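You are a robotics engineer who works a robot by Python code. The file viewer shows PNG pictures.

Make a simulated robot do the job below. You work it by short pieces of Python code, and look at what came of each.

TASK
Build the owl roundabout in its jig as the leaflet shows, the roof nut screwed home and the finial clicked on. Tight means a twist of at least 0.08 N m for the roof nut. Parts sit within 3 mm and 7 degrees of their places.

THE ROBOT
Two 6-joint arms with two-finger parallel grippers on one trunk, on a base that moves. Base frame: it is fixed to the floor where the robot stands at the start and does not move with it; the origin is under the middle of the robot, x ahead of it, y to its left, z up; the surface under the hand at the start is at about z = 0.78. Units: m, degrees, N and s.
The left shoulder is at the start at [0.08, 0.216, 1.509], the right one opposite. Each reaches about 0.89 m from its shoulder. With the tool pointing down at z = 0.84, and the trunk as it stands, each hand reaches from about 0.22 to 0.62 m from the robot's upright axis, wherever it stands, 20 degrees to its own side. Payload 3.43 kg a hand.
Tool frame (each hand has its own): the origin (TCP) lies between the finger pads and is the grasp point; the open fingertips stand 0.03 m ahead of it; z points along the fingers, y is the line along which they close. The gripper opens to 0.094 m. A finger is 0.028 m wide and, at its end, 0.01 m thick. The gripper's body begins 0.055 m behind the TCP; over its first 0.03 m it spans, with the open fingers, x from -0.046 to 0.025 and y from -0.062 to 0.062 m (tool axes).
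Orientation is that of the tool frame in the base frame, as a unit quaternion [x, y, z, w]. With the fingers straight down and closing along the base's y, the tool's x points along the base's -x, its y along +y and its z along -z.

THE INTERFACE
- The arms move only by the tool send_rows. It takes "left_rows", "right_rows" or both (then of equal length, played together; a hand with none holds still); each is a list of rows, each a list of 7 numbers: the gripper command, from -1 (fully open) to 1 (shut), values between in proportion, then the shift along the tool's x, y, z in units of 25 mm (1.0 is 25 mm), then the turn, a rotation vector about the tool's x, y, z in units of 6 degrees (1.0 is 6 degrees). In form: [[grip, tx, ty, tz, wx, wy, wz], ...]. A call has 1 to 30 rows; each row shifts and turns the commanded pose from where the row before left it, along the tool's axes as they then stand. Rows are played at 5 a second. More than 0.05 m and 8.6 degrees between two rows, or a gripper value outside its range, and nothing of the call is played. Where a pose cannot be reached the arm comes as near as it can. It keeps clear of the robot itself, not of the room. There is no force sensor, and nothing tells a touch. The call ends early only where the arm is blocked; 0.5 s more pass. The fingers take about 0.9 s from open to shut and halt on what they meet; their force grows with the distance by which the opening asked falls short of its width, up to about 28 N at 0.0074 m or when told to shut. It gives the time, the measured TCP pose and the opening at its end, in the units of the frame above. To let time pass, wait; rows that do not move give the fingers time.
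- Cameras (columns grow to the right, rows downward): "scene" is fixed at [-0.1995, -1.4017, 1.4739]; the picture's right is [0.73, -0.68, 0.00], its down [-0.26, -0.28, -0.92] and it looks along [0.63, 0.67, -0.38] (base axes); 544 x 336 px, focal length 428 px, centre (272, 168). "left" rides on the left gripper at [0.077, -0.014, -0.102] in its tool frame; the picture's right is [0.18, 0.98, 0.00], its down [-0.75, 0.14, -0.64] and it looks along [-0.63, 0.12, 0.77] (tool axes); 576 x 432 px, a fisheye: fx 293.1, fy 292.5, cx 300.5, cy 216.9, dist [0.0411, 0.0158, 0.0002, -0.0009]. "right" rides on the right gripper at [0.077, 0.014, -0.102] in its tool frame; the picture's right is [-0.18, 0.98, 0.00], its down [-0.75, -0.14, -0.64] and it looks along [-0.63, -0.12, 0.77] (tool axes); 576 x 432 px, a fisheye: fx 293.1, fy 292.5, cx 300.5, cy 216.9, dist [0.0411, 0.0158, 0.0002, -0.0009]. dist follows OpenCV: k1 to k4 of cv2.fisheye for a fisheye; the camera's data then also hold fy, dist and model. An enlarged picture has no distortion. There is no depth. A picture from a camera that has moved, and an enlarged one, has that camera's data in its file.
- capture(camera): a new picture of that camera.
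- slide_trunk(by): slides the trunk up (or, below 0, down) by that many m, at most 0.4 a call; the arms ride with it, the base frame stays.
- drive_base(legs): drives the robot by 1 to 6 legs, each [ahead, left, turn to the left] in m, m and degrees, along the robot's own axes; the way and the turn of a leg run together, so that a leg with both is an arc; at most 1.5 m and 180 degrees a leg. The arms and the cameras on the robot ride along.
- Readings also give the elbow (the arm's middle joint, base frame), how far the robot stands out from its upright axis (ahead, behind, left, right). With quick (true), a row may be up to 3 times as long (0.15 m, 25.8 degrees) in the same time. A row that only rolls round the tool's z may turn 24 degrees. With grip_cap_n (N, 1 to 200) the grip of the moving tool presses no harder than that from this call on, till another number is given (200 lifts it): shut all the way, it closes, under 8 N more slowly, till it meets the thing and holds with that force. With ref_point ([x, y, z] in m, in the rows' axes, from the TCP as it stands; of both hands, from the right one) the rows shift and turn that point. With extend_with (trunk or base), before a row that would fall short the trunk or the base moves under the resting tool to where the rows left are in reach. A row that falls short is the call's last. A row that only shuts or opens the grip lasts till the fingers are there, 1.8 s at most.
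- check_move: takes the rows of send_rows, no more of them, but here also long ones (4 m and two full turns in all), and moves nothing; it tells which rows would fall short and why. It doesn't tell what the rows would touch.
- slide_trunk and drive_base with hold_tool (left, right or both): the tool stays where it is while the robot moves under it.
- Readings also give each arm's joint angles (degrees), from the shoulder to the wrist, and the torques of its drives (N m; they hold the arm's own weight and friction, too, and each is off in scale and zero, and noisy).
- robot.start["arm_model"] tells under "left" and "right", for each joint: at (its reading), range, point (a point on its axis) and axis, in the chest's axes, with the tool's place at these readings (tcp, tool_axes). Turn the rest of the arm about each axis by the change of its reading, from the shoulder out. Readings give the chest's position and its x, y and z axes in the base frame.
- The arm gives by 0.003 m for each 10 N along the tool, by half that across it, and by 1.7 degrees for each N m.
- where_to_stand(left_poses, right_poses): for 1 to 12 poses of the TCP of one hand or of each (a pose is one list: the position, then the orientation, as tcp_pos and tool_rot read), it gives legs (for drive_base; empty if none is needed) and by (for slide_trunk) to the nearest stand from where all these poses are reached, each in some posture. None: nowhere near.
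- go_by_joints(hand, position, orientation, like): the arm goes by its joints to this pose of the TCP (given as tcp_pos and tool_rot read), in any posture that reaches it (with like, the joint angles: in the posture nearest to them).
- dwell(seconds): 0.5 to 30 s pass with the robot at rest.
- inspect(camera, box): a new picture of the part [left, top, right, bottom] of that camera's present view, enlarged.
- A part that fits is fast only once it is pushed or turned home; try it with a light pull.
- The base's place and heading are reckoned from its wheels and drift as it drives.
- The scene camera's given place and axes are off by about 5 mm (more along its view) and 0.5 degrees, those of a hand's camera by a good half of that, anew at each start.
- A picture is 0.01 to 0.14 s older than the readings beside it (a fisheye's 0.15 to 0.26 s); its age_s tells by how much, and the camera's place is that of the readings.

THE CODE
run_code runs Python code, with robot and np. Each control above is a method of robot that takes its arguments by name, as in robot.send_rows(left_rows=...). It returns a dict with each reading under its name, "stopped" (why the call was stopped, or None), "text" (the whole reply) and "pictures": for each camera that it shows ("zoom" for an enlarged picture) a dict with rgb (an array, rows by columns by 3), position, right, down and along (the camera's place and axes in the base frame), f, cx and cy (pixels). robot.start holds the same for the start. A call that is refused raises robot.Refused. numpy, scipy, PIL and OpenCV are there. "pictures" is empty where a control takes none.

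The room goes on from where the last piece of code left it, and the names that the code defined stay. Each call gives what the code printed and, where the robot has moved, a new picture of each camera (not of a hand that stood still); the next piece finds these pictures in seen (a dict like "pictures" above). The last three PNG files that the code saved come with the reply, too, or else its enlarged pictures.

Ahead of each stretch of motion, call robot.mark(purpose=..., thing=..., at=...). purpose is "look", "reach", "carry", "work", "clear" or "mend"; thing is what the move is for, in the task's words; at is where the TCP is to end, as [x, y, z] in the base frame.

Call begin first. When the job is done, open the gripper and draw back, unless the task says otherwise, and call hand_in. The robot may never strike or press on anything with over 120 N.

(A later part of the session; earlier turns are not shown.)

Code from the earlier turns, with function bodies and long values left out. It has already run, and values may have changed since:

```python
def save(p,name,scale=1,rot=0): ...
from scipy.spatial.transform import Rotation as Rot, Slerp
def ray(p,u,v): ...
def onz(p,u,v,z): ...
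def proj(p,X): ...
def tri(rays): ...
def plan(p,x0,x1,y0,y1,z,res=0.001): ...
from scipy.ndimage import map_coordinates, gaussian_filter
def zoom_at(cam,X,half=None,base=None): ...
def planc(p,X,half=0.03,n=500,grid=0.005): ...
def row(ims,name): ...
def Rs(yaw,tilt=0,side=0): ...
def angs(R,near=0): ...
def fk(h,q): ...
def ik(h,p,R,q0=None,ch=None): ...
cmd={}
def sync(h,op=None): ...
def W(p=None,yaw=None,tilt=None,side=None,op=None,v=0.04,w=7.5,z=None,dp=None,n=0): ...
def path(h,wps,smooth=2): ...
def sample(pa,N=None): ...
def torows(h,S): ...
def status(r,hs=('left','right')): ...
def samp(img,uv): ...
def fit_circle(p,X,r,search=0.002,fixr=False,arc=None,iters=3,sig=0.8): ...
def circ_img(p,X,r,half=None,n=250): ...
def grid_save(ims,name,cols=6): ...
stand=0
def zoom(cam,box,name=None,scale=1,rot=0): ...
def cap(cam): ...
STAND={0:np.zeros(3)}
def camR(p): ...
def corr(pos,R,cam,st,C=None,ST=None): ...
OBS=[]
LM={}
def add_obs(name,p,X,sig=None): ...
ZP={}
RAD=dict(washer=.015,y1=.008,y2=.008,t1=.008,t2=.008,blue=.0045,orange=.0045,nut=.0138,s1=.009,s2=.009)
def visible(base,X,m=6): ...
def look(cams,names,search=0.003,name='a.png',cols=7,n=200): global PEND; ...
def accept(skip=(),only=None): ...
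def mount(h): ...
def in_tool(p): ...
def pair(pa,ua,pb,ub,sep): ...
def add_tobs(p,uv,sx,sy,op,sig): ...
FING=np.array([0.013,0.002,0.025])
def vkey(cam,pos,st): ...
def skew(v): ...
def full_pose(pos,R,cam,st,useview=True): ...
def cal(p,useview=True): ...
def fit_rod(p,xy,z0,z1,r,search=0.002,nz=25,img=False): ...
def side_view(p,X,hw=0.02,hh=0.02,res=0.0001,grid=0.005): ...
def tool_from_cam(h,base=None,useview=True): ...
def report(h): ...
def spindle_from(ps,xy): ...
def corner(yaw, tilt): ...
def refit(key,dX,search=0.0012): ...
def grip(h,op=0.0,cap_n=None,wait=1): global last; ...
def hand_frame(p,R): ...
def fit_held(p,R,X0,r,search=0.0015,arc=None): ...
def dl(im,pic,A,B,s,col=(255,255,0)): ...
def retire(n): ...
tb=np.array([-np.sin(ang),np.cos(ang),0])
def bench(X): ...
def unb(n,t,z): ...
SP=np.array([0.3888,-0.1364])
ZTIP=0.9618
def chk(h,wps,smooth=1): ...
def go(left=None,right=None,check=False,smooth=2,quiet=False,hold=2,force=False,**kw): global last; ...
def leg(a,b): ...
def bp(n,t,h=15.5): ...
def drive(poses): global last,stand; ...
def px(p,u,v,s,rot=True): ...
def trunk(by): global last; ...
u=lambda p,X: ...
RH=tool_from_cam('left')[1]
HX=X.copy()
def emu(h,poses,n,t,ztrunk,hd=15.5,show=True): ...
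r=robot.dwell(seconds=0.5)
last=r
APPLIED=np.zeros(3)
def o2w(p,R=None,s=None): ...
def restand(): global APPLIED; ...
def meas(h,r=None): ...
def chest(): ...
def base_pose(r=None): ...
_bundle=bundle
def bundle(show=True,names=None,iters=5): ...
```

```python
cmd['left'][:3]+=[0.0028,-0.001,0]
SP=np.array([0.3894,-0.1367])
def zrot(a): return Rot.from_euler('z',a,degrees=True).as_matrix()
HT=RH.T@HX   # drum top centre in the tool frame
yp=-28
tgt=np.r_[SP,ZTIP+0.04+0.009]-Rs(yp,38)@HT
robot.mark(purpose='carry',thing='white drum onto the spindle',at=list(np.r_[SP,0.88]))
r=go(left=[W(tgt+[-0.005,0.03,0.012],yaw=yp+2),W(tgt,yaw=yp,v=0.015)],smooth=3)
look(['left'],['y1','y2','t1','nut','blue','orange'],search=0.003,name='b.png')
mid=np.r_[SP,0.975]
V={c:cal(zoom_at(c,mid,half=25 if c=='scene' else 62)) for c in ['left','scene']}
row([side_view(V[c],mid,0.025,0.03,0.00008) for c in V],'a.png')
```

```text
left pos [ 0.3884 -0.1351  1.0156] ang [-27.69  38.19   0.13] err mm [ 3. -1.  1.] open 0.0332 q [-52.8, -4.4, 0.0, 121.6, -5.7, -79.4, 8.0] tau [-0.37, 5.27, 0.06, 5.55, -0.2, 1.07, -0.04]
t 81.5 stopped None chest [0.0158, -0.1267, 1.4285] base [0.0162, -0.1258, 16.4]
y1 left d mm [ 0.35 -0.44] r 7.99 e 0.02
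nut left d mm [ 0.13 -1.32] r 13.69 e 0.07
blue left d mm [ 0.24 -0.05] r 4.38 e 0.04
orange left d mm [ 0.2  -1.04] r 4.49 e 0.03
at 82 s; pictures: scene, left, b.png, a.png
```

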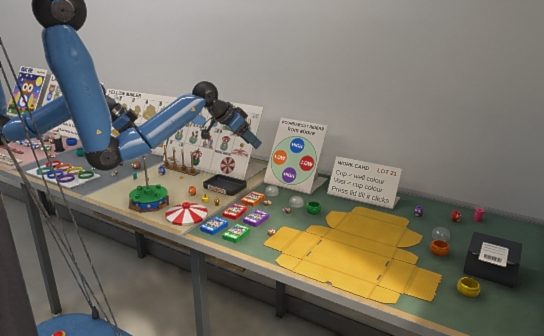

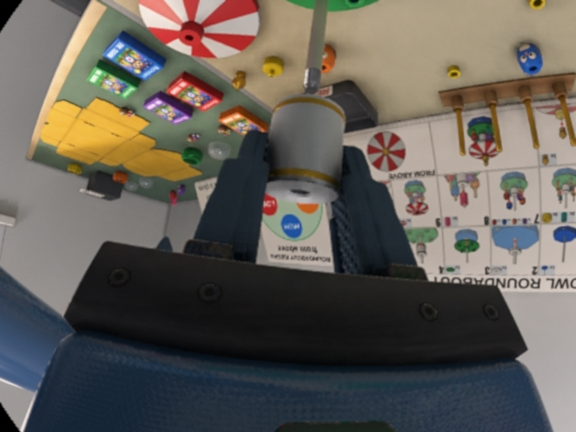

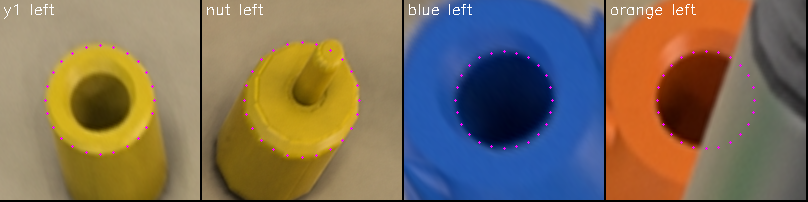

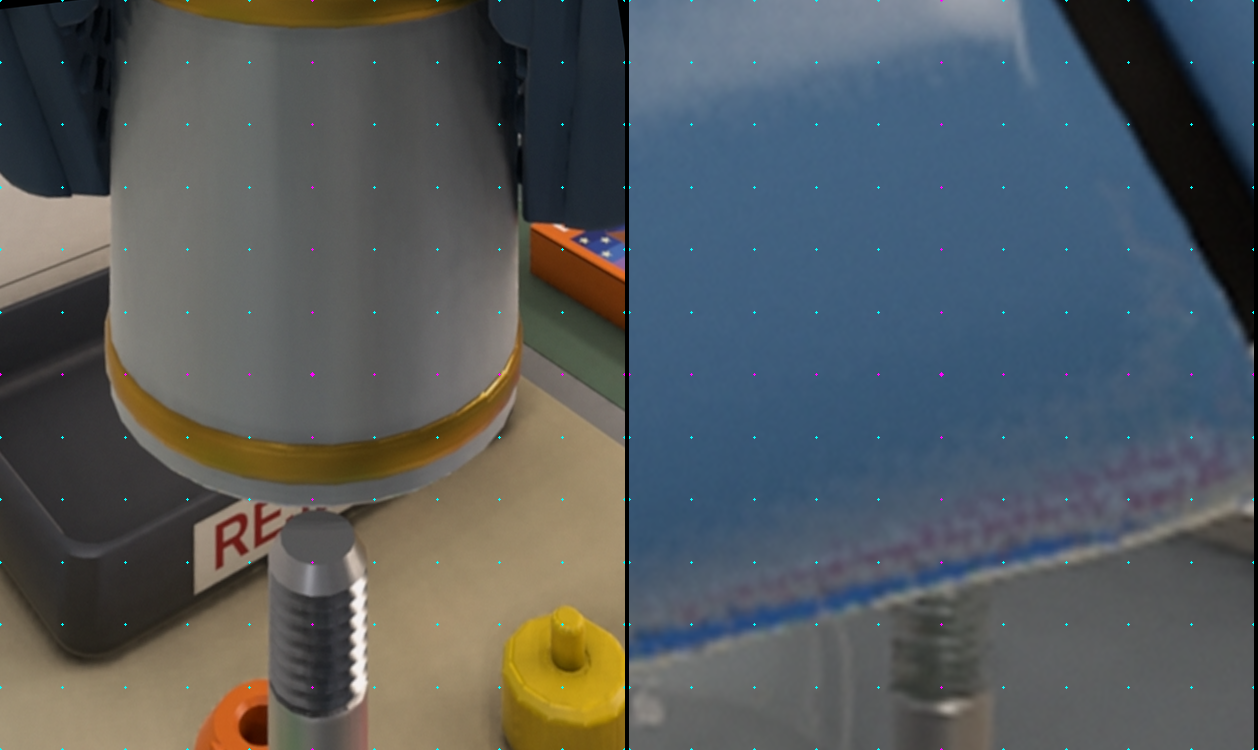

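```python
accept(skip=['orange']);bundle(show=False);report('left')
def silhouette(p,xy,z0,z1,r,search=0.002,nz=30):
    """two side edges of an upright cylinder of known radius -> its centre"""
    I=gaussian_filter(p['rgb'].astype(float),(.7,.7,0));xy=np.array(xy[:2]);c=p['position'][:2]
    v=xy-c;D=np.linalg.norm(v);v/=D;l=np.array([-v[1],v[0],0]);zs=np.linspace(z0,z1,nz);out=[]
    for sg in (-1,1):
        s=sg*r+np.linspace(-search,search,161)
        P=np.c_[np.tile(xy,(nz,1)),zs][:,None,:]+s[None,:,None]*l
        A=samp(I,proj(p,P.reshape(-1,3)).reshape(nz,len(s),2))
        g=np.sqrt(np.linalg.norm(np.gradient(A,axis=1),axis=2)).mean(0);k=g.argmax()
        w=np.clip(g-0.85*g[k],0,None)*(abs(np.arange(len(s))-k)<12);out.append((s*w).sum()/w.sum())
    a=np.arctan(np.array(out)/D);d=r/np.sin((a[1]-a[0])/2);m=a.mean()
    return c+d*(np.cos(m)*v+np.sin(m)*l[:2]),np.array(out)*1000
pl=cal(V['left'])
Dc,ed=silhouette(pl,SP,0.979,0.988,0.017);print('drum',Dc,ed)
pr=cal(zoom_at('left',np.r_[SP,0.92],half=45))
Sc,ed=silhouette(pr,SP,0.90,0.945,0.00395,0.0015);print('spindle',Sc,ed)
fl=fit_rod(pr,SP,0.90,0.945,0.004);fs=fit_rod(cal(V['scene']),SP,0.935,0.948,0.004)
SPn=np.linalg.solve([fl['l'][:2],fs['l'][:2]],[fl['l'][:2]@SP+fl['o'],fs['l'][:2]@SP+fs['o']]);print(SPn,fl['o'],fs['o'])
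p,R=tool_from_cam('left');print('drum by hand model',p+R@HT,'drum - spindle',(Dc-SPn)*1000)
```

```text
left cam-derived tcp [ 0.3886 -0.1352  1.0166] [-27.85  38.2    0.08] minus cmd [ 2.7 -1.4  2. ] | with view [ 3.  -1.2  1.4] [-27.84  38.19   0.08]
drum [ 0.3953 -0.1384] [-15.7233  16.8827]
spindle [ 0.3889 -0.1363] [-3.7417  4.2056]
[ 0.3896 -0.1365] 0.00024999999999998634 -0.00015000000000001124
drum by hand model [ 0.3928 -0.1376  1.0122] drum - spindle [ 5.6566 -1.861 ]
at 82 s; pictures: 450_zoom.png
```

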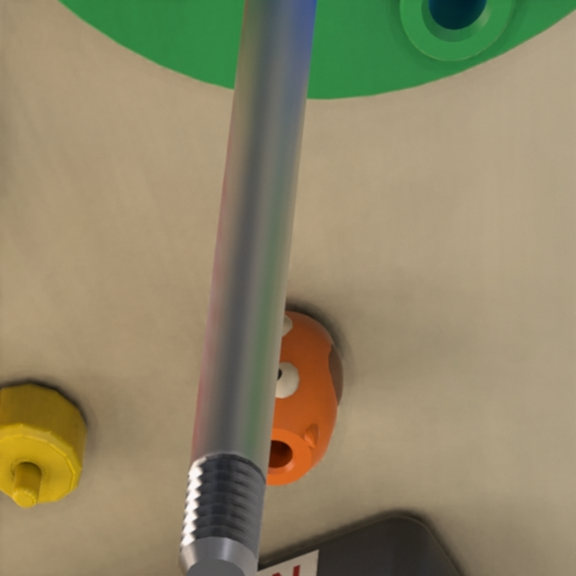

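```python
SP=SPn.copy();HT=R.T@(np.r_[Dc,(p+R@HT)[2]-0.0007]-p);print(HT)
r=go(left=[W(dp=[-0.0042,0.0014,-0.006],v=0.004)])
def rel_drum(z0,z1,r_,cam='left'):
    pl=cal(zoom_at(cam,np.r_[SP,0.965],half=62))
    Dc,ed=silhouette(pl,SP,z0,z1,r_,0.003);Sc,ed2=silhouette(pl,SP,0.935,0.947,0.00398,0.002)
    return pl,Dc,Sc
look(['left'],['y1','y2','t1','nut','blue'],search=0.003,name='b.png');accept();bundle(show=False);report('left')
pl,Dc,Sc=rel_drum(0.973,0.982,0.017);print('drum-SP',(Dc-SP)*1000,'spindle seen',(Sc-SP)*1000)
save(side_view(pl,np.r_[SP,0.965],0.025,0.03,0.00008),'a.png')
```

```text
[-0.0029 -0.      0.0081]
left pos [ 0.3834 -0.1332  1.0088] ang [-27.67  38.19   0.13] err mm [ 1.7 -0.8  0.2] open 0.0332 q [-53.1, -5.5, 0.0, 121.5, -5.9, -78.2, 8.4] tau [0.26, 5.64, 0.14, 5.4, -0.12, 1.09, -0.06]
t 82.7 stopped None chest [0.0158, -0.1267, 1.4285] base [0.0162, -0.1258, 16.4]
y1 left d mm [-1.25  0.38] r 7.95 e 0.03
y2 left d mm [-0.79  0.73] r 7.96 e 0.03
nut left d mm [-1.7  0.8] r 13.66 e 0.06
blue left d mm [-1.05  0.45] r 4.37 e 0.04
left cam-derived tcp [ 0.3833 -0.1334  1.0093] [-27.83  38.16   0.13] minus cmd [ 1.2 -0.6  0.7] | with view [ 1.7 -0.9  0.8] [-27.8   38.2    0.12]
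drum-SP [ 0.8613 -0.6651] spindle seen [ 0.466  -0.3804]
at 83 s; pictures: scene, left, b.png, a.png
```

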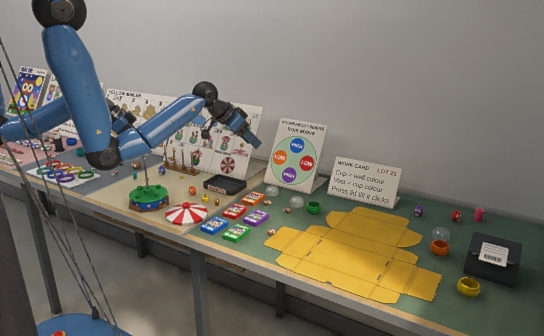

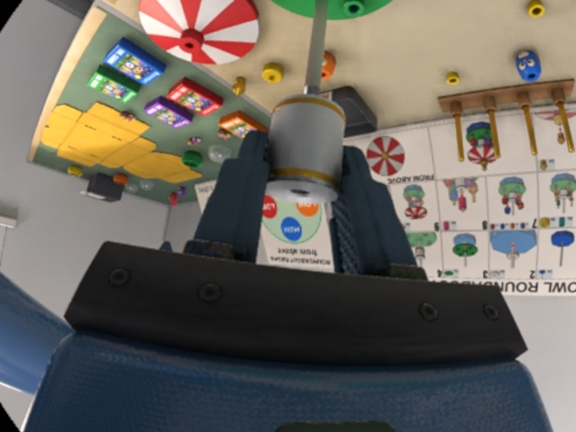

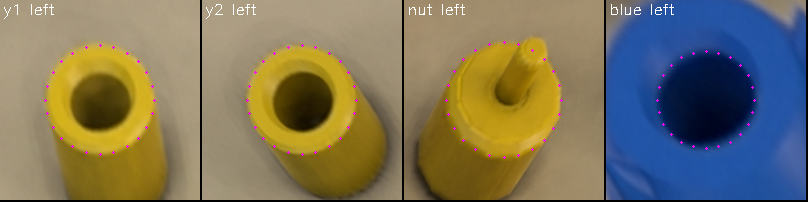

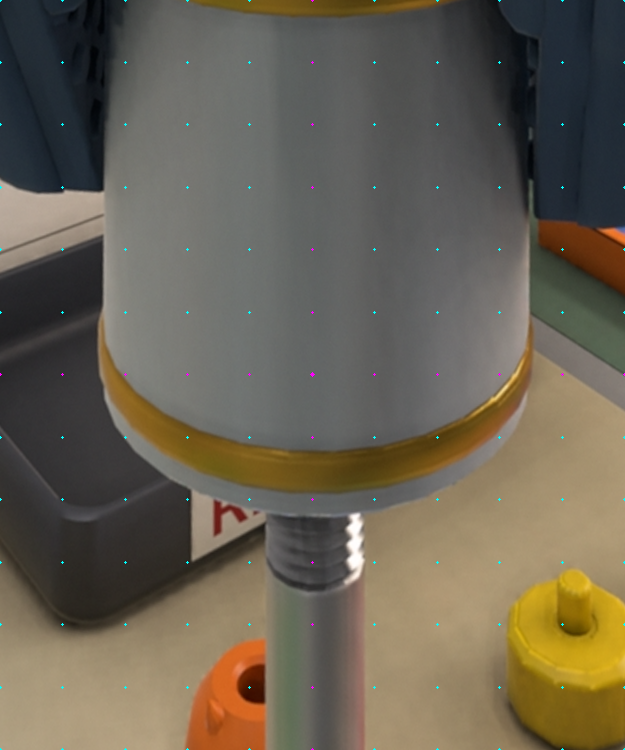

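```python
r=go(left=[W(dp=[-0.0002,0.0002,-0.008],v=0.004),W(dp=[0,0,-0.040],v=0.010)])
report('left')
ps=cal(zoom_at('scene',np.r_[SP,0.90],half=35))
f2=fit_rod(ps,SP,0.845,0.905,0.004,search=0.003);print('scene',round(f2['o']*1000,2),round(f2['k']*1000,2))
pl=cal(zoom_at('left',np.r_[SP,0.935],half=70))
row([side_view(ps,np.r_[SP,0.92],0.04,0.05,0.00014),side_view(pl,np.r_[SP,0.935],0.03,0.04,0.00011)],'a.png')
```

```text
left pos [ 0.3815 -0.1345  0.9614] ang [-27.62  38.19   0.13] err mm [-0.3 -1.9  0.8] open 0.0332 q [-53.2, -7.7, 0.0, 114.7, -6.3, -69.3, 9.5] tau [0.21, 5.3, 0.13, 5.6, -0.13, 1.05, -0.08]
t 84.8 stopped None chest [0.0157, -0.1267, 1.4285] base [0.0162, -0.1258, 16.4]
left cam-derived tcp [ 0.383  -0.1329  0.9611] [-27.74  38.24   0.13] minus cmd [ 1.1 -0.3  0.4] | with view [ 1.1 -0.3  0.4] [-27.74  38.24   0.13]
scene 0.27 0.0
at 85 s; pictures: scene, left, a.png
```

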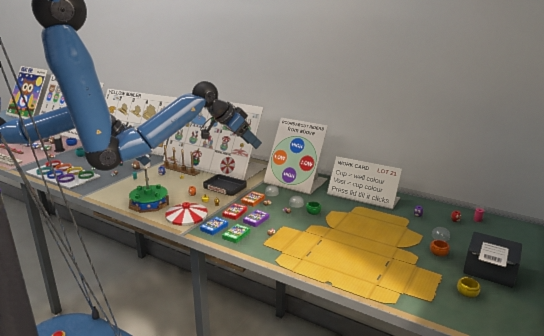

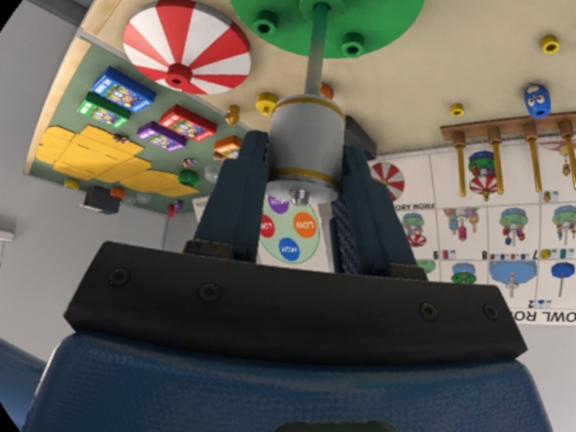

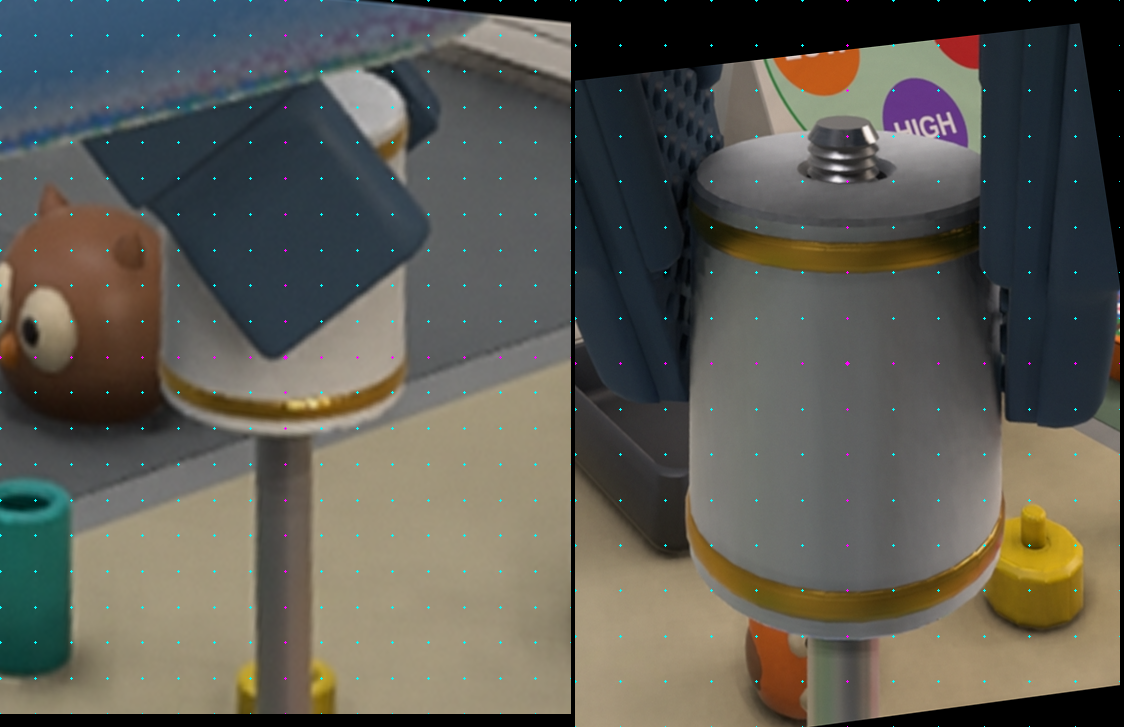

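```python
for i,n in enumerate(['kf','kl','kn','kr']):
    a=np.radians(13.7+90*i);LM[n]=np.r_[SP+0.046*np.array([np.cos(a),np.sin(a)]),0.8315];RAD[n]=0.0084
look(['left','scene'],['kf','kl','kn','kr','y1','y2','nut'],search=0.003,name='b.png');accept(skip=[('y2','scene'),('nut','left')]);bundle(names=['kf','kl','kn','kr'])
zh=np.mean([LM[n][2] for n in ['kf','kr']])+0.0004+0.004;print('hub top',zh)
p,R=tool_from_cam('left');zb=(p+R@HT)[2]-0.04;print('drum bottom',zb)
dz=zh+0.0008-zb
r=go(left=[W(dp=[0,0,dz+0.008],v=0.018),W(dp=[0,0,-0.008],v=0.004)],smooth=3)
ps=cal(zoom_at('scene',np.r_[SP,0.86],half=30));pl=cal(zoom_at('left',np.r_[SP,0.845],half=70))
row([side_view(ps,np.r_[SP,0.85],0.04,0.04,0.00012),side_view(pl,np.r_[SP,0.845],0.03,0.03,0.00009)],'a.png')
```

```text
kf left d mm [ 0.73 -0.14] r 8.47 e 0.02
kr left d mm [ 0.16 -0.27] r 8.31 e 0.12
y1 left d mm [0.27 0.62] r 7.96 e 0.03
y2 left d mm [0.36 0.54] r 7.98 e 0.04
nut left d mm [0.94 0.66] r 13.74 e 0.11
kf scene d mm [ 0.2  -0.86] r 8.39 e 0.03
kl scene d mm [ 0.57 -0.06] r 8.48 e 0.02
kn scene d mm [ 0.05 -0.3 ] r 8.3 e 0.06
kr scene d mm [-0.78 -0.55] r 8.47 e 0.04
y1 scene d mm [-0.41 -0.41] r 8.0 e 0.03
y2 scene d mm [-0.76 -1.22] r 7.96 e 0.03
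nut scene d mm [-0.87 -0.29] r 13.79 e 0.03
scene [ 0.74  4.25 -3.88] [ 0.012 -0.207 -0.417]
left [-0.76  0.95 10.59] [-0.097  0.103  0.302]
right [ 1.81 -4.36  0.66] [ 0.15  -0.141 -0.04 ]
finger [0.0136 0.0018 0.0291] 0.43
stand 3 [-0.0036  0.0047 -0.0011]
view left [ 0.2767 -0.0952  1.0493] [ 0.04  0.42 -0.59] [0.021 0.021 0.012]
view left [ 0.271  -0.0931  1.0421] [ 0.57 -0.18  0.02] [-0.026 -0.031  0.025]
view left [ 0.2706 -0.0927  0.9937] [-0.28 -0.31 -0.02] [-0.001 -0.005 -0.024]
kf [ 0.4347 -0.1263  0.8314] l0.03 s0.06
kl [ 0.3794 -0.0919  0.8315] s0.00
kn [ 0.3451 -0.1476  0.8315] s0.00
kr [ 0.3999 -0.1818  0.8316] l0.06 s0.11
rms 0.115
hub top 0.8359176086198541
drum bottom 0.9165558020081044
left pos [ 0.3817 -0.1333  0.8804] ang [-27.65  38.36   0.04] err mm [ 0.1 -0.7 -0.4] open 0.0332 q [-53.3, -8.5, 0.0, 101.0, -7.2, -54.9, 11.4] tau [0.18, 4.41, 0.1, 5.38, -0.21, 0.92, -0.05]
t 86.9 stopped None chest [0.0157, -0.1266, 1.4285] base [0.0162, -0.1258, 16.4]
at 87 s; pictures: scene, left, b.png, a.png
```

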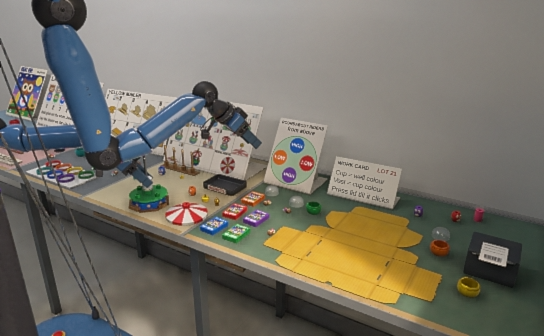

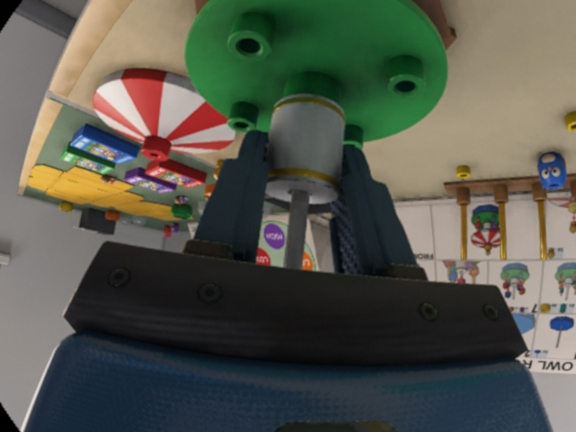

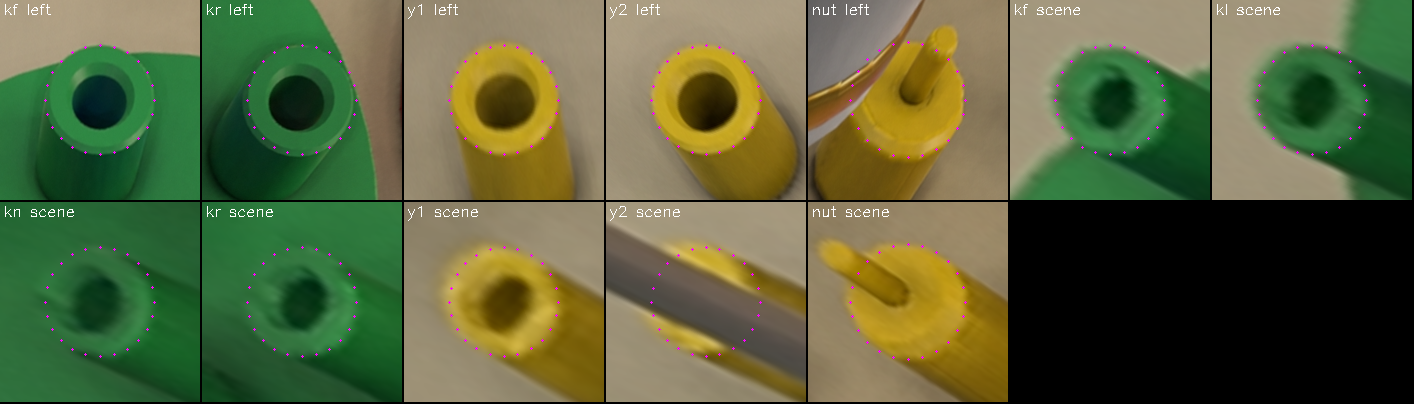

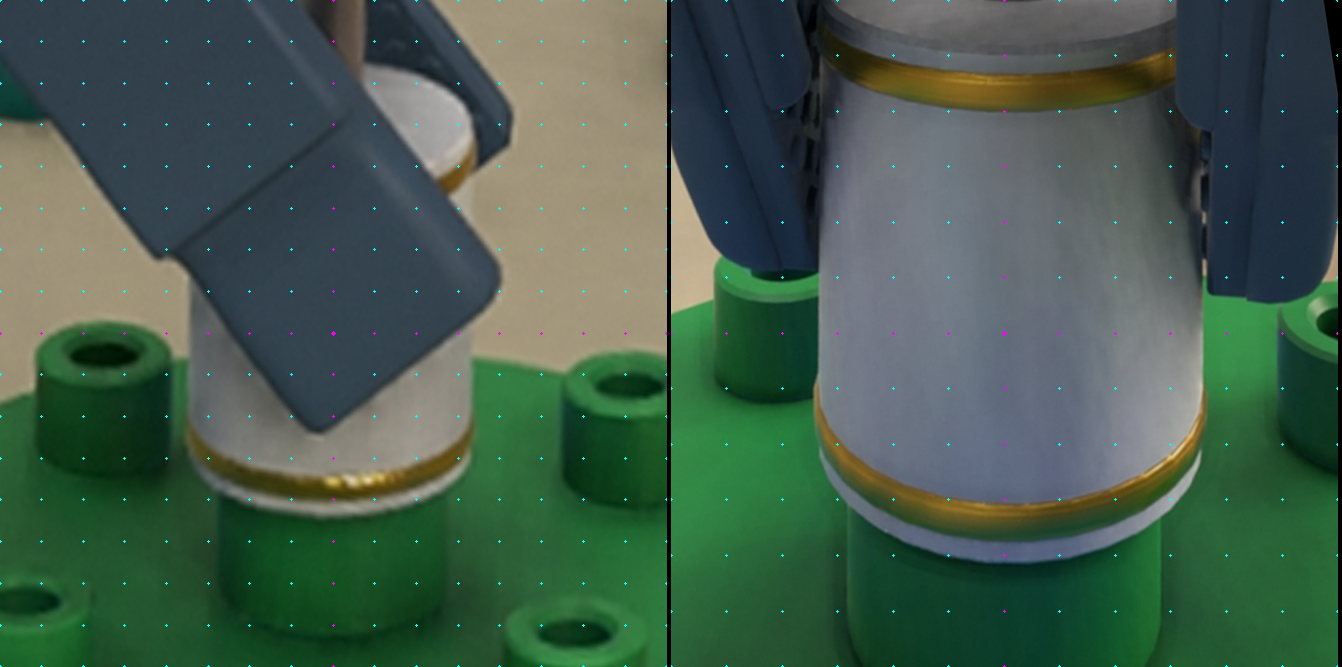

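```python
robot.mark(purpose='clear',thing='white drum',at=[0.36,-0.10,0.98])
grip('left',0.052,wait=1)
ps=cal(zoom('scene',[150,135,200,185]));pl=cal(zoom('left',[440,170,576,290]))
d=(LM['s2']-LM['s1']);d[2]=0;print(np.linalg.norm(d),LM['s1'],LM['s2'])
ims=[side_view(ps,LM['s1']-tb*0.048*i+[0,0,0.03],0.02,0.06,0.00018) for i in range(4)]+[side_view(pl,LM['s1']-tb*0.048*i+[0,0,0.03],0.02,0.06,0.00018) for i in range(2,4)]
row(ims,'a.png')
b=zoom('right',[530,120,576,200],'b.png',1.5,180)
c=zoom('scene',[238,108,263,135],'c.png',2)
```

```text
left opening 0.0524 t 87.9 None
0.046969014657988424 [0.6057 0.1215 0.8045] [0.6166 0.0759 0.8086]
at 88 s; pictures: scene, left, a.png, b.png, c.png
```

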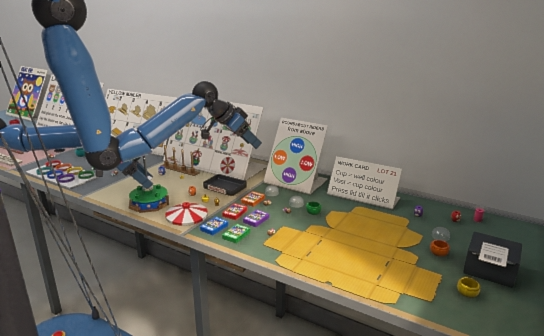

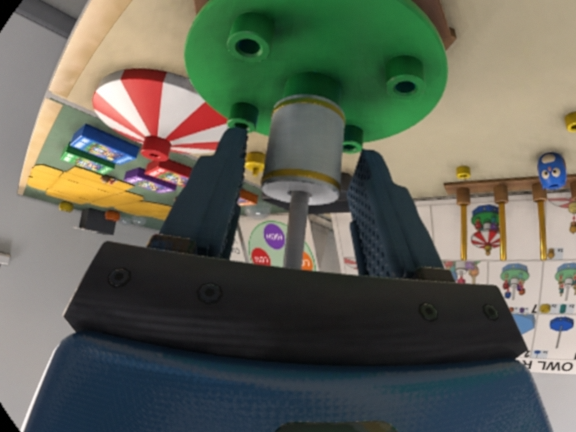

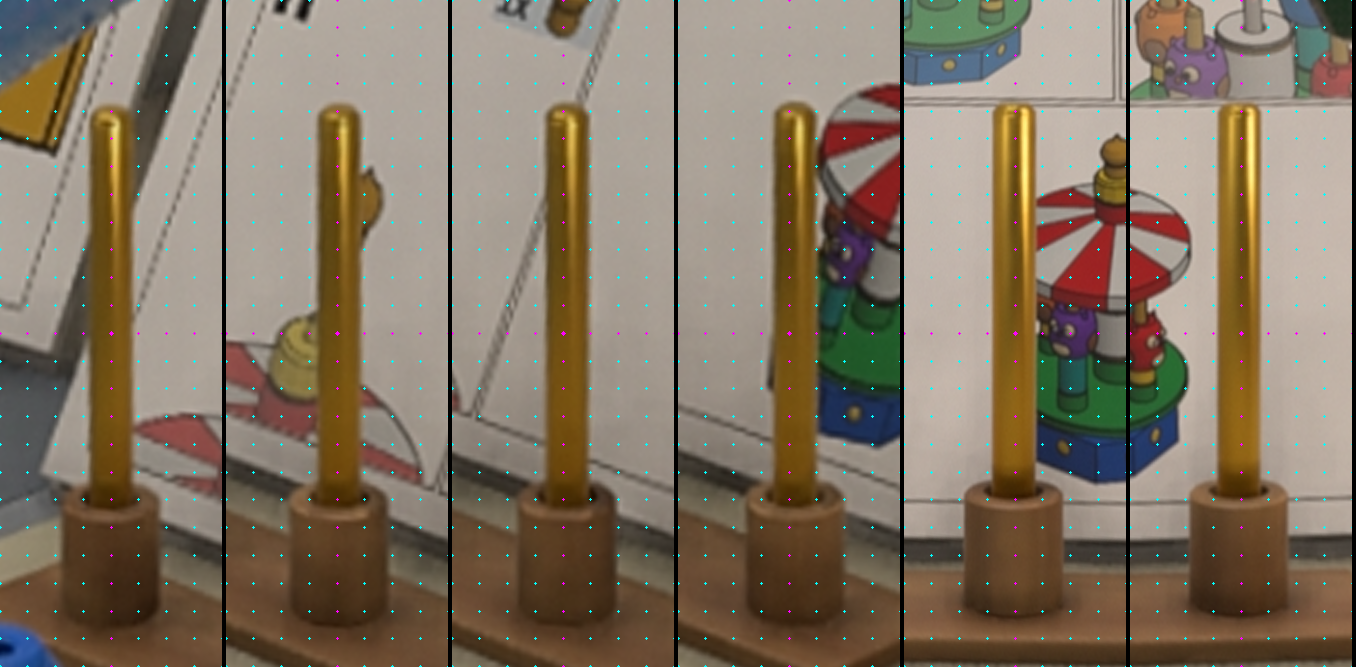

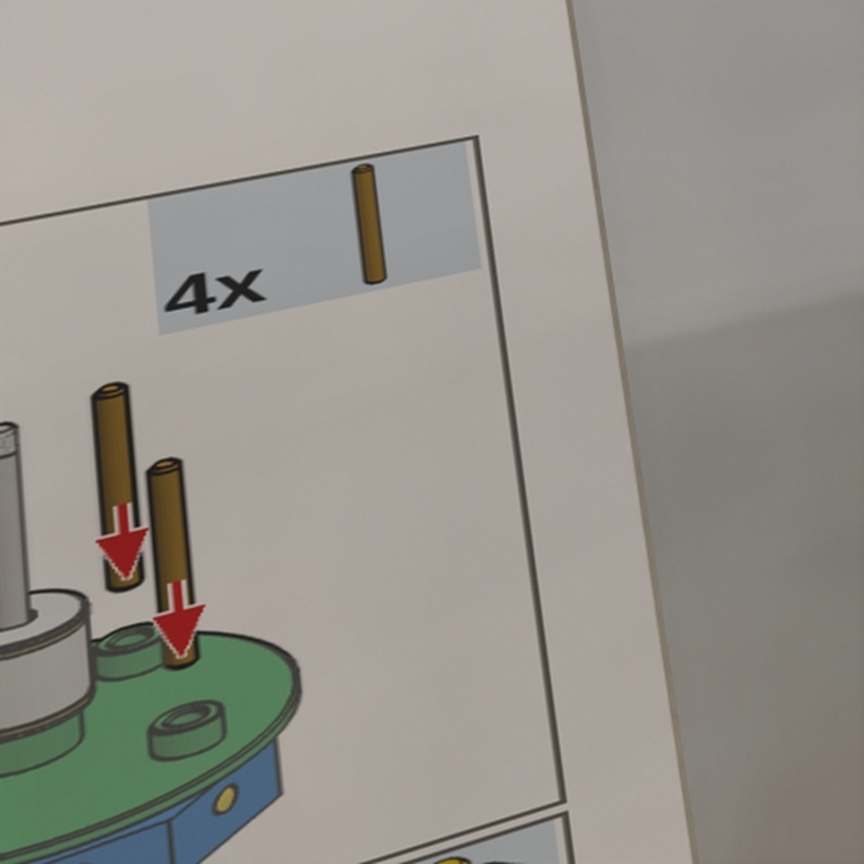

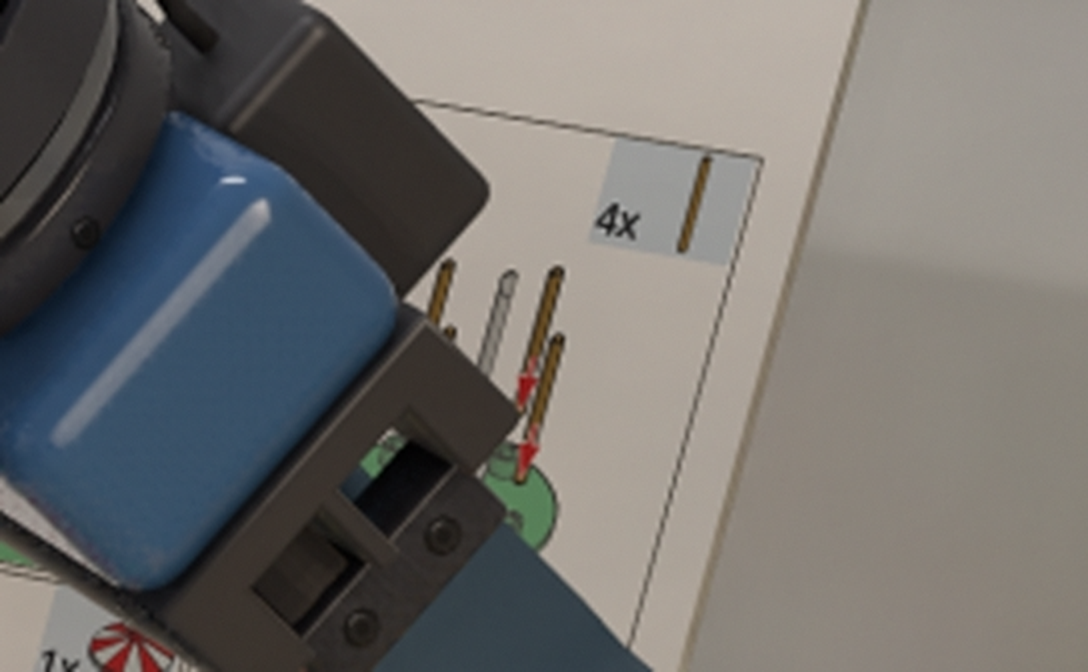

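```python
def boxpts(x0,x1,y0,y1,z0,z1,d=0.003):
    g=[np.linspace(a,b,max(2,int(np.ceil((b-a)/d))+1)) for a,b in((x0,x1),(y0,y1),(z0,z1))]
    P=np.stack(np.meshgrid(*g,indexing='ij'),-1)
    m=np.zeros(P.shape[:3],bool);m[[0,-1]]=m[:,[0,-1]]=m[:,:,[0,-1]]=True
    return P[m]
def gripper_pts(h,op):
    s=-1 if h=='left' else 1;a=op/2;P=[]
    for sg in (-1,1):
        for b in (boxpts(-.014,.014,a,a+.011,0.004,.030),boxpts(-.0155,.0155,a,a+.017,-.0565,0.006)):
            P.append(b*[1,sg,1])
    P+=[boxpts(-.025,.025,-.048,.048,-.108,-.055),boxpts(-.046,-.024,-.025,.025,-.125,-.075),boxpts(-.035,-.024,-.036,.036,-.11,-.065),boxpts(-.035,.035,-.035,.035,-.16,-.108,0.005),
        boxpts(.066,.108,s*.016-.02,s*.016+.02,-.135,-.092,0.005),boxpts(.03,.08,s*.01-.012,s*.01+.012,-.14,-.115,0.005)]
    return np.vstack(P)
def clear(h,p,R,op,cyls):
    Q=gripper_pts(h,op)@R.T+p;out={}
    for n,(x,y,r_,z0,z1) in cyls.items():
        dr=np.hypot(Q[:,0]-x,Q[:,1]-y)-r_;dz=np.maximum(Q[:,2]-z1,z0-Q[:,2])
        out[n]=np.where((dr<0)&(dz<0),np.maximum(dr,dz),np.hypot(np.maximum(dr,0),np.maximum(dz,0))).min()
    k=min(out,key=out.get);return out[k],k
def sock(i,a0=13.3): a=np.radians(a0+90*i);return SP+0.046*np.array([np.cos(a),np.sin(a)])
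CY={'spindle':(*SP,.004,.8,.962),'drum':(*SP,.017,.836,.876)}
def gpoint(tilt,below):
    """tool-frame point on an upright part's axis, 'below' m above the finger's lowest corner"""
    t=np.radians(tilt);cx=min(0.0136,0.0136*tilt/38) 
    f=FING[2]*np.sin(t)-cx*np.cos(t);d=FING[2]*np.cos(t)+FING[0]*np.sin(t)
    return Rs(0,tilt).T@np.array([f,0,-d+below])
def table(h,i,zc,op,cyls,tilts=(0,8,15,25,38),yaws=range(-120,121,15)):
    print('yaw  ',' '.join('%4d'%y for y in yaws))
    for tl in tilts:
        o=[]
        for y in yaws:
            R=Rs(y,tl);p=np.r_[sock(i),zc]-R@gpoint(tl,0)
            o.append(clear(h,p,R,op,cyls)[0]*1000)
        print('t%2d  '%tl,' '.join('%4d'%x for x in o))
PO={('p%d'%i):(*sock(i),.004,.82,.905) for i in range(4)}
for i in range(4):
    print('pole into socket',i);table('left',i,0.884,0.022,{**CY,**{k:v for k,v in PO.items() if k!='p%d'%i}},tilts=(0,8,15,25))
for i,zc,nm in ((0,0.842,'teal'),(2,0.842,'teal'),(1,0.833,'yellow'),(3,0.833,'yellow')):
    print(nm,i);table('left',i,zc,0.028,{**CY,**{k:v for k,v in PO.items() if k!='p%d'%i}})
```

```text
pole into socket 0
yaw   -120 -105  -90  -75  -60  -45  -30  -15    0   15   30   45   60   75   90  105  120
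t 0      6    6    6    6    6    6    7   11   15   17   14   10    6    6    6    6    6
t 8     11   10    9    7    6    4    3    4    8    9    7    3    3    4    6    7    9
t15     13   10   12    9    6    3    0    0    0    1    0    0    1    4    7   10   12
t25     11   11   12    9    7    3    0   -3   -2   -2   -2   -2    0    4    9   10   12
pole into socket 1
yaw   -120 -105  -90  -75  -60  -45  -30  -15    0   15   30   45   60   75   90  105  120
t 0      7   11   15   17   14   10    6    6    6    6    6    6    7   11   15   17   14
t 8     11   12   15   17   14   12   11   10    9    7    6    4    3    4    8    9    7
t15     13   14   16   18   16   14   13   10   12    9    6    3    0    0    0    1    0
t25     11   15   19   21   18   14   11   11   12    9    7    3    0   -3   -2   -2   -2
pole into socket 2
yaw   -120 -105  -90  -75  -60  -45  -30  -15    0   15   30   45   60   75   90  105  120
t 0      6    6    6    6    6    6    7   11   15   17   14   10    6    6    6    6    6
t 8      3    4    6    7    9   10   11   12   15   17   14   12   11   10    9    7    6
t15      1    4    7   10   12   10   13   14   16   18   16   14   13   10   12    9    6
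t25      0    4    9   10   12   12   11   15   19   21   18   14   11   11   12    9    7
pole into socket 3
yaw   -120 -105  -90  -75  -60  -45  -30  -15    0   15   30   45   60   75   90  105  120
t 0      7   11   15   17   14   10    6    6    6    6    6    6    7   11   15   17   14
t 8      3    4    8    9    7    3    3    4    6    7    9   10   11   12   15   17   14
t15      0    0    0    1    0    0    1    4    7   10   12   10   13   14   16   18   16
t25      0   -3   -2   -2   -2   -2    0    4    9   10   12   12   11   15   19   21   18
teal 0
yaw   -120 -105  -90  -75  -60  -45  -30  -15    0   15   30   45   60   75   90  105  120
t 0     -3   -5   -3   -3   -3   -5    0    8   12   15   11    6    0   -5   -3   -3   -3
t 8      0   -5   -3   -2   -3   -5   -2   -1    1    3    1   -3   -3   -5   -3   -3   -3
t15     -1   -4   -3   -2   -3   -6   -2   -3   -2   -2   -2   -2   -3   -6   -3   -3   -3
t25     -3   -1   -2   -2   -3   -6   -3   -3   -2   -2   -2   -3   -4   -6   -3   -2   -2
t38     -4   -1   -1   -2   -3   -8   -6   -3   -2   -2   -3   -3   -7   -7   -3   -2   -1
teal 2
yaw   -120 -105  -90  -75  -60  -45  -30  -15    0   15   30   45   60   75   90  105  120
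t 0      0   -5   -3   -3   -3   -5   -2   -3   -2   -3   -3   -2   -3   -5   -3   -3   -3
t 8     -3   -5   -3   -3   -3   -4    0    2    6    8    6    1    0   -5   -3   -2   -3
t15     -3   -6   -3   -3   -3   -4   -1    4    9   12    8    3   -1   -4   -3   -2   -3
t25     -4   -6   -3   -2   -2   -2   -3    2    6   10    5    0   -3   -1   -2   -2   -3
t38     -7   -7   -3   -2   -1   -2   -4    1    5    9    4    0   -4   -1   -1   -2   -3
yellow 1
yaw   -120 -105  -90  -75  -60  -45  -30  -15    0   15   30   45   60   75   90  105  120
t 0     -2   -3   -2   -3   -3   -2   -3   -5   -3   -3   -3   -5    0    8    9   10    9
t 8      0    2    6    8    6    1    0   -5   -3   -2   -3   -6   -2   -2    0    1    0
t15     -1    4    9   12    8    3   -1   -4   -3   -2   -3   -7   -3   -3   -2   -2   -2
t25     -3    2    6   10    5    0   -3   -3   -3   -2   -3   -8   -6   -3   -2   -2   -2
t38     -4    1    5    9    4    0   -4   -1   -3   -2   -3   -8  -10   -6   -3   -3   -4
yellow 3
yaw   -120 -105  -90  -75  -60  -45  -30  -15    0   15   30   45   60   75   90  105  120
t 0      0    8    9   10    9    6    0   -5   -3   -3   -3   -5   -2   -3   -2   -3   -3
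t 8     -2   -2    0    1    0   -3   -3   -6   -3   -3   -3   -4    0    2    6    8    6
t15     -3   -3   -2   -2   -2   -2   -4   -7   -3   -3   -3   -4   -1    4    9   12    8
t25     -6   -3   -2   -2   -2   -3   -7   -7   -3   -2   -3   -2   -3    2    6   10    5
t38    -10   -6   -3   -3   -4   -7  -11   -7   -3   -2   -3   -2   -4    1    5    9    4
at 88 s; pictures: none, as the robot has not moved
```

```python
OBS[:]=[o for o in OBS if o['n']!='s2']
for i in range(1,4): LM['s%d'%(i+1)]=LM['s1']-tb*0.048*i;RAD['s%d'%(i+1)]=0.009
ZP_TOP=0.8755
g=np.r_[LM['s1'][:2],ZP_TOP-0.019+FING[2]]
robot.mark(purpose='reach',thing='pole 1',at=list(g))
f_=np.array([np.cos(np.radians(yp)),np.sin(np.radians(yp)),0])
r=go(left=[W(dp=-0.04*f_+[0,0,0.05],v=0.022),W([0.37,-0.03,0.97],yaw=-15,tilt=28,op=0.04),W(g+[-0.01,0,0.05],yaw=15,tilt=0,op=0.026),W(g+[0,0,0.032],v=0.015)],smooth=3)
look(['left'],['s1','s2','s3','s4','blue','y1','t2'],search=0.003,name='b.png')
save(zoom_at('scene',np.r_[SP,0.86],half=35),'a.png',2)
```

```text
left pos [0.6051 0.1217 0.9163] ang [14.76 -0.03 -0.23] err mm [-0.6  0.2 -1.3] open 0.0263 q [-14.8, 40.2, 0.0, 46.9, 0.1, -87.0, 13.4] tau [-0.2, 13.9, 0.09, 5.09, 0.04, -0.11, -0.04]
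t 92.0 stopped None chest [0.0158, -0.1267, 1.4285] base [0.0162, -0.1258, 16.4]
s1 left d mm [-1.38 -0.27] r 9.0 e 0.02
s2 left d mm [-0.77 -0.11] r 9.01 e 0.02
s3 left d mm [-0.35 -0.  ] r 8.93 e 0.05
s4 left d mm [0.27 0.09] r 9.0 e 0.04
y1 left d mm [-1.47 -0.19] r 7.97 e 0.02
t2 left d mm [-1.5   0.19] r 8.0 e 0.02
at 92 s; pictures: scene, left, b.png, a.png
```

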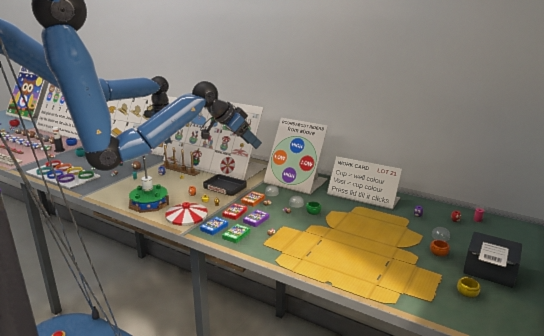

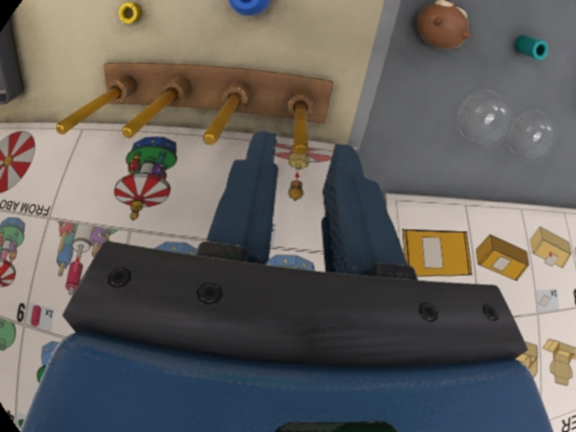

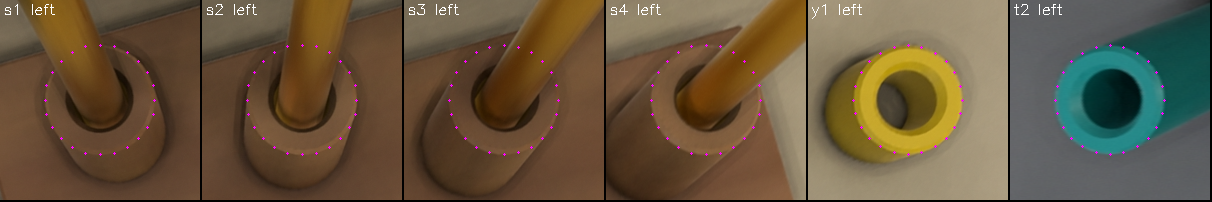

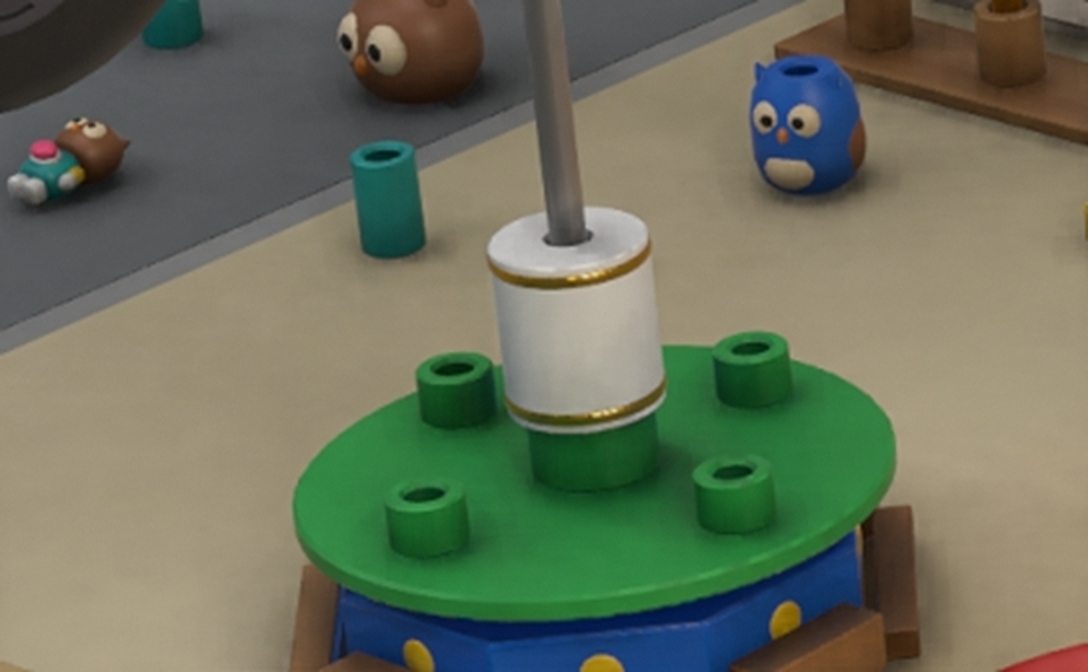

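```python
accept();ZP.update({'s%d'%i:(LM['s1'][2],0.0002) for i in (2,3,4)});bundle(names=['s1','s2','s3','s4']);report('left')
def errof(h): return tool_from_cam(h)[0]-cmd[h][:3]
e=errof('left')
g=np.r_[LM['s1'][:2],ZP_TOP-0.019+FING[2]]
r=go(left=[W(g-0.6*e,v=0.014)],hold=0,quiet=True)
grip('left',0.0,25)
look(['left'],['s1','s2','s3','s4','y1','t2'],search=0.003,name='b.png');accept(skip=['s1']);bundle(show=False);report('left')
p,R=tool_from_cam('left');print('pole foot in tool',R.T@(np.r_[LM['s1'][:2],0.7850]-p))
ps=cal(zoom_at('scene',np.r_[LM['s1'][:2],0.84],half=25));pl=cal(zoom_at('left',np.r_[LM['s1'][:2],0.83],half=40))
row([side_view(ps,np.r_[LM['s1'][:2],0.84],0.03,0.06,0.00018),side_view(pl,np.r_[LM['s1'][:2],0.83],0.02,0.04,0.00012)],'a.png')
```

```text
scene [ 1.05  3.81 -3.02] [-0.    -0.229 -0.396]
left [-0.73  1.25 10.49] [-0.067  0.093  0.285]
right [ 1.8  -4.04  0.57] [ 0.185 -0.138 -0.042]
finger [0.0136 0.0017 0.0287] 0.44
stand 3 [-0.0033  0.0047 -0.001 ]
view left [ 0.271  -0.0931  1.0421] [ 0.38 -0.2   0.04] [-0.028 -0.027  0.025]
view left [ 0.2706 -0.0927  0.9937] [-0.48 -0.32 -0.04] [ 0.    -0.005 -0.026]
view left [0.5379 0.084  1.0191] [ 0.68  0.09 -0.21] [-0.013 -0.027  0.018]
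s1 [0.6054 0.1215 0.8047] l0.03 l0.01 r0.05 l0.04 l0.05
s2 [0.619  0.0753 0.8045] l0.00
s3 [0.6323 0.0292 0.8045] l0.00
s4 [ 0.6457 -0.017   0.8045] l0.00
rms 0.112
left cam-derived tcp [0.6051 0.1215 0.917 ] [14.88 -0.06 -0.08] minus cmd [-0.9 -0.1 -0.6] | with view [-0.2 -0.  -0.8] [14.89 -0.04 -0.1 ]
left opening 0.0069 t 94.5 None
s1 left d mm [-0.68 -0.83] r 8.97 e 0.02
s2 left d mm [-0.79 -0.69] r 8.98 e 0.03
s3 left d mm [-0.67 -0.5 ] r 8.99 e 0.04
s4 left d mm [-0.78 -0.3 ] r 9.0 e 0.05
y1 left d mm [-0.73 -0.37] r 7.95 e 0.04
t2 left d mm [-0.15 -1.23] r 7.98 e 0.04
left cam-derived tcp [0.6054 0.1204 0.8848] [14.86 -0.19 -0.1 ] minus cmd [-0.2 -1.3 -0.8] | with view [ 0.1 -0.8 -0.3] [14.87 -0.18 -0.08]
pole foot in tool [-0.0001  0.0008  0.1003]
at 95 s; pictures: scene, left, b.png, a.png
```

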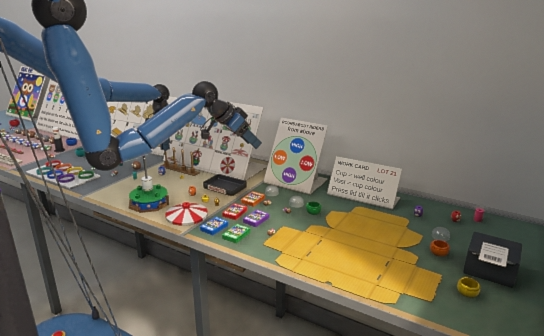

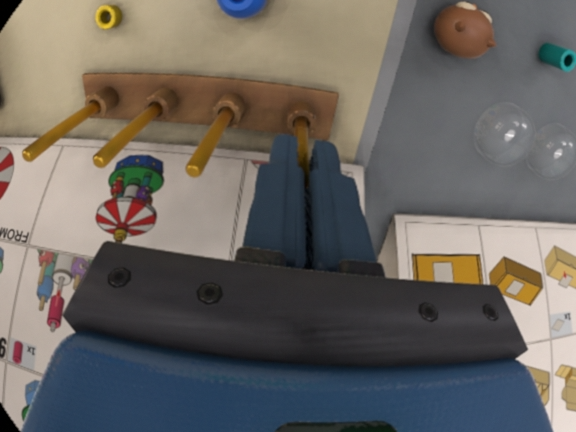

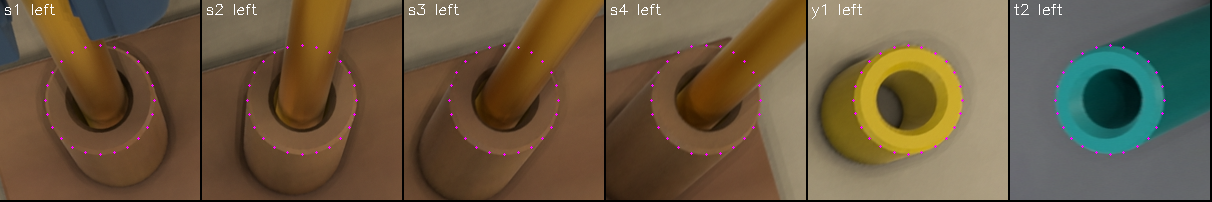

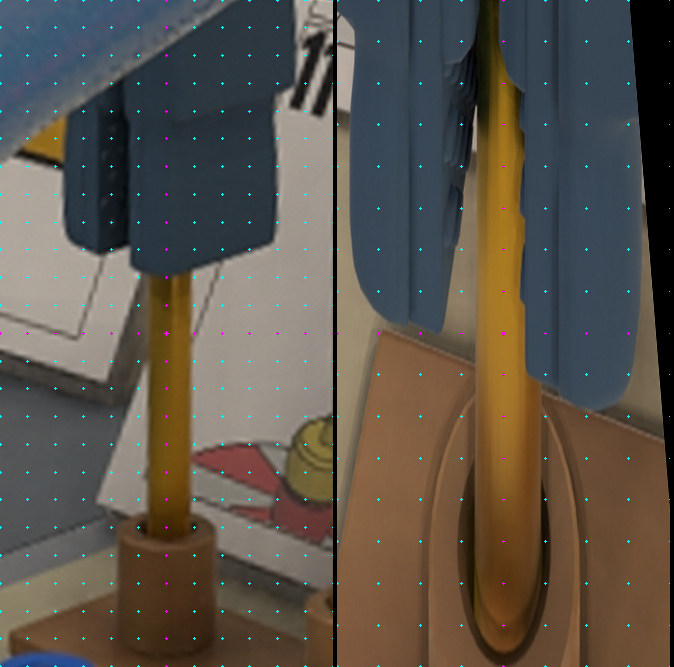

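```python
FOOT=np.array([0,0,0.1003])
K=LM['kf'];yp=25
tgt=np.r_[K[:2],0.832+0.005]-Rs(yp,0)@FOOT
robot.mark(purpose='carry',thing='pole 1 into the far socket',at=list(tgt-[0,0,0.022]))
r=go(left=[W(dp=[0,0,0.036],v=0.015),W([0.56,0.085,0.95]),W(tgt+[0.006,0.01,0.016],yaw=yp),W(tgt,v=0.008)],smooth=3)
look(['left','scene'],['kf','kl','kn','kr'],search=0.002,name='b.png')
ps=cal(zoom_at('scene',K+[0,0,0.02],half=25));pl=cal(zoom_at('left',K,half=30))
row([side_view(ps,K+[0,0,0.02],0.02,0.04,0.00012),planc(pl,K,0.02,660,0.005)],'a.png')
```

```text
left pos [ 0.4363 -0.1264  0.9358] ang [24.77 -0.06  0.25] err mm [ 1.6 -0.3 -1.5] open 0.0066 q [-46.1, 19.1, 0.0, 85.3, 0.0, -104.5, 54.7] tau [-0.12, 10.44, 0.06, 5.27, 0.11, -0.06, -0.08]
t 98.0 stopped None chest [0.0158, -0.1268, 1.4285] base [0.0162, -0.1258, 16.4]
kf left d mm [1.12 0.59] r 8.49 e 0.03
kl left d mm [0.87 0.19] r 8.24 e 0.1
kr left d mm [1.14 0.58] r 8.15 e 0.06
kf scene d mm [-0.37 -0.34] r 8.44 e 0.04
kl scene d mm [-0.07  0.02] r 8.44 e 0.03
kn scene d mm [-0.25  0.2 ] r 8.4 e 0.05
kr scene d mm [-0.16 -0.01] r 8.49 e 0.04
at 98 s; pictures: scene, left, b.png, a.png
```

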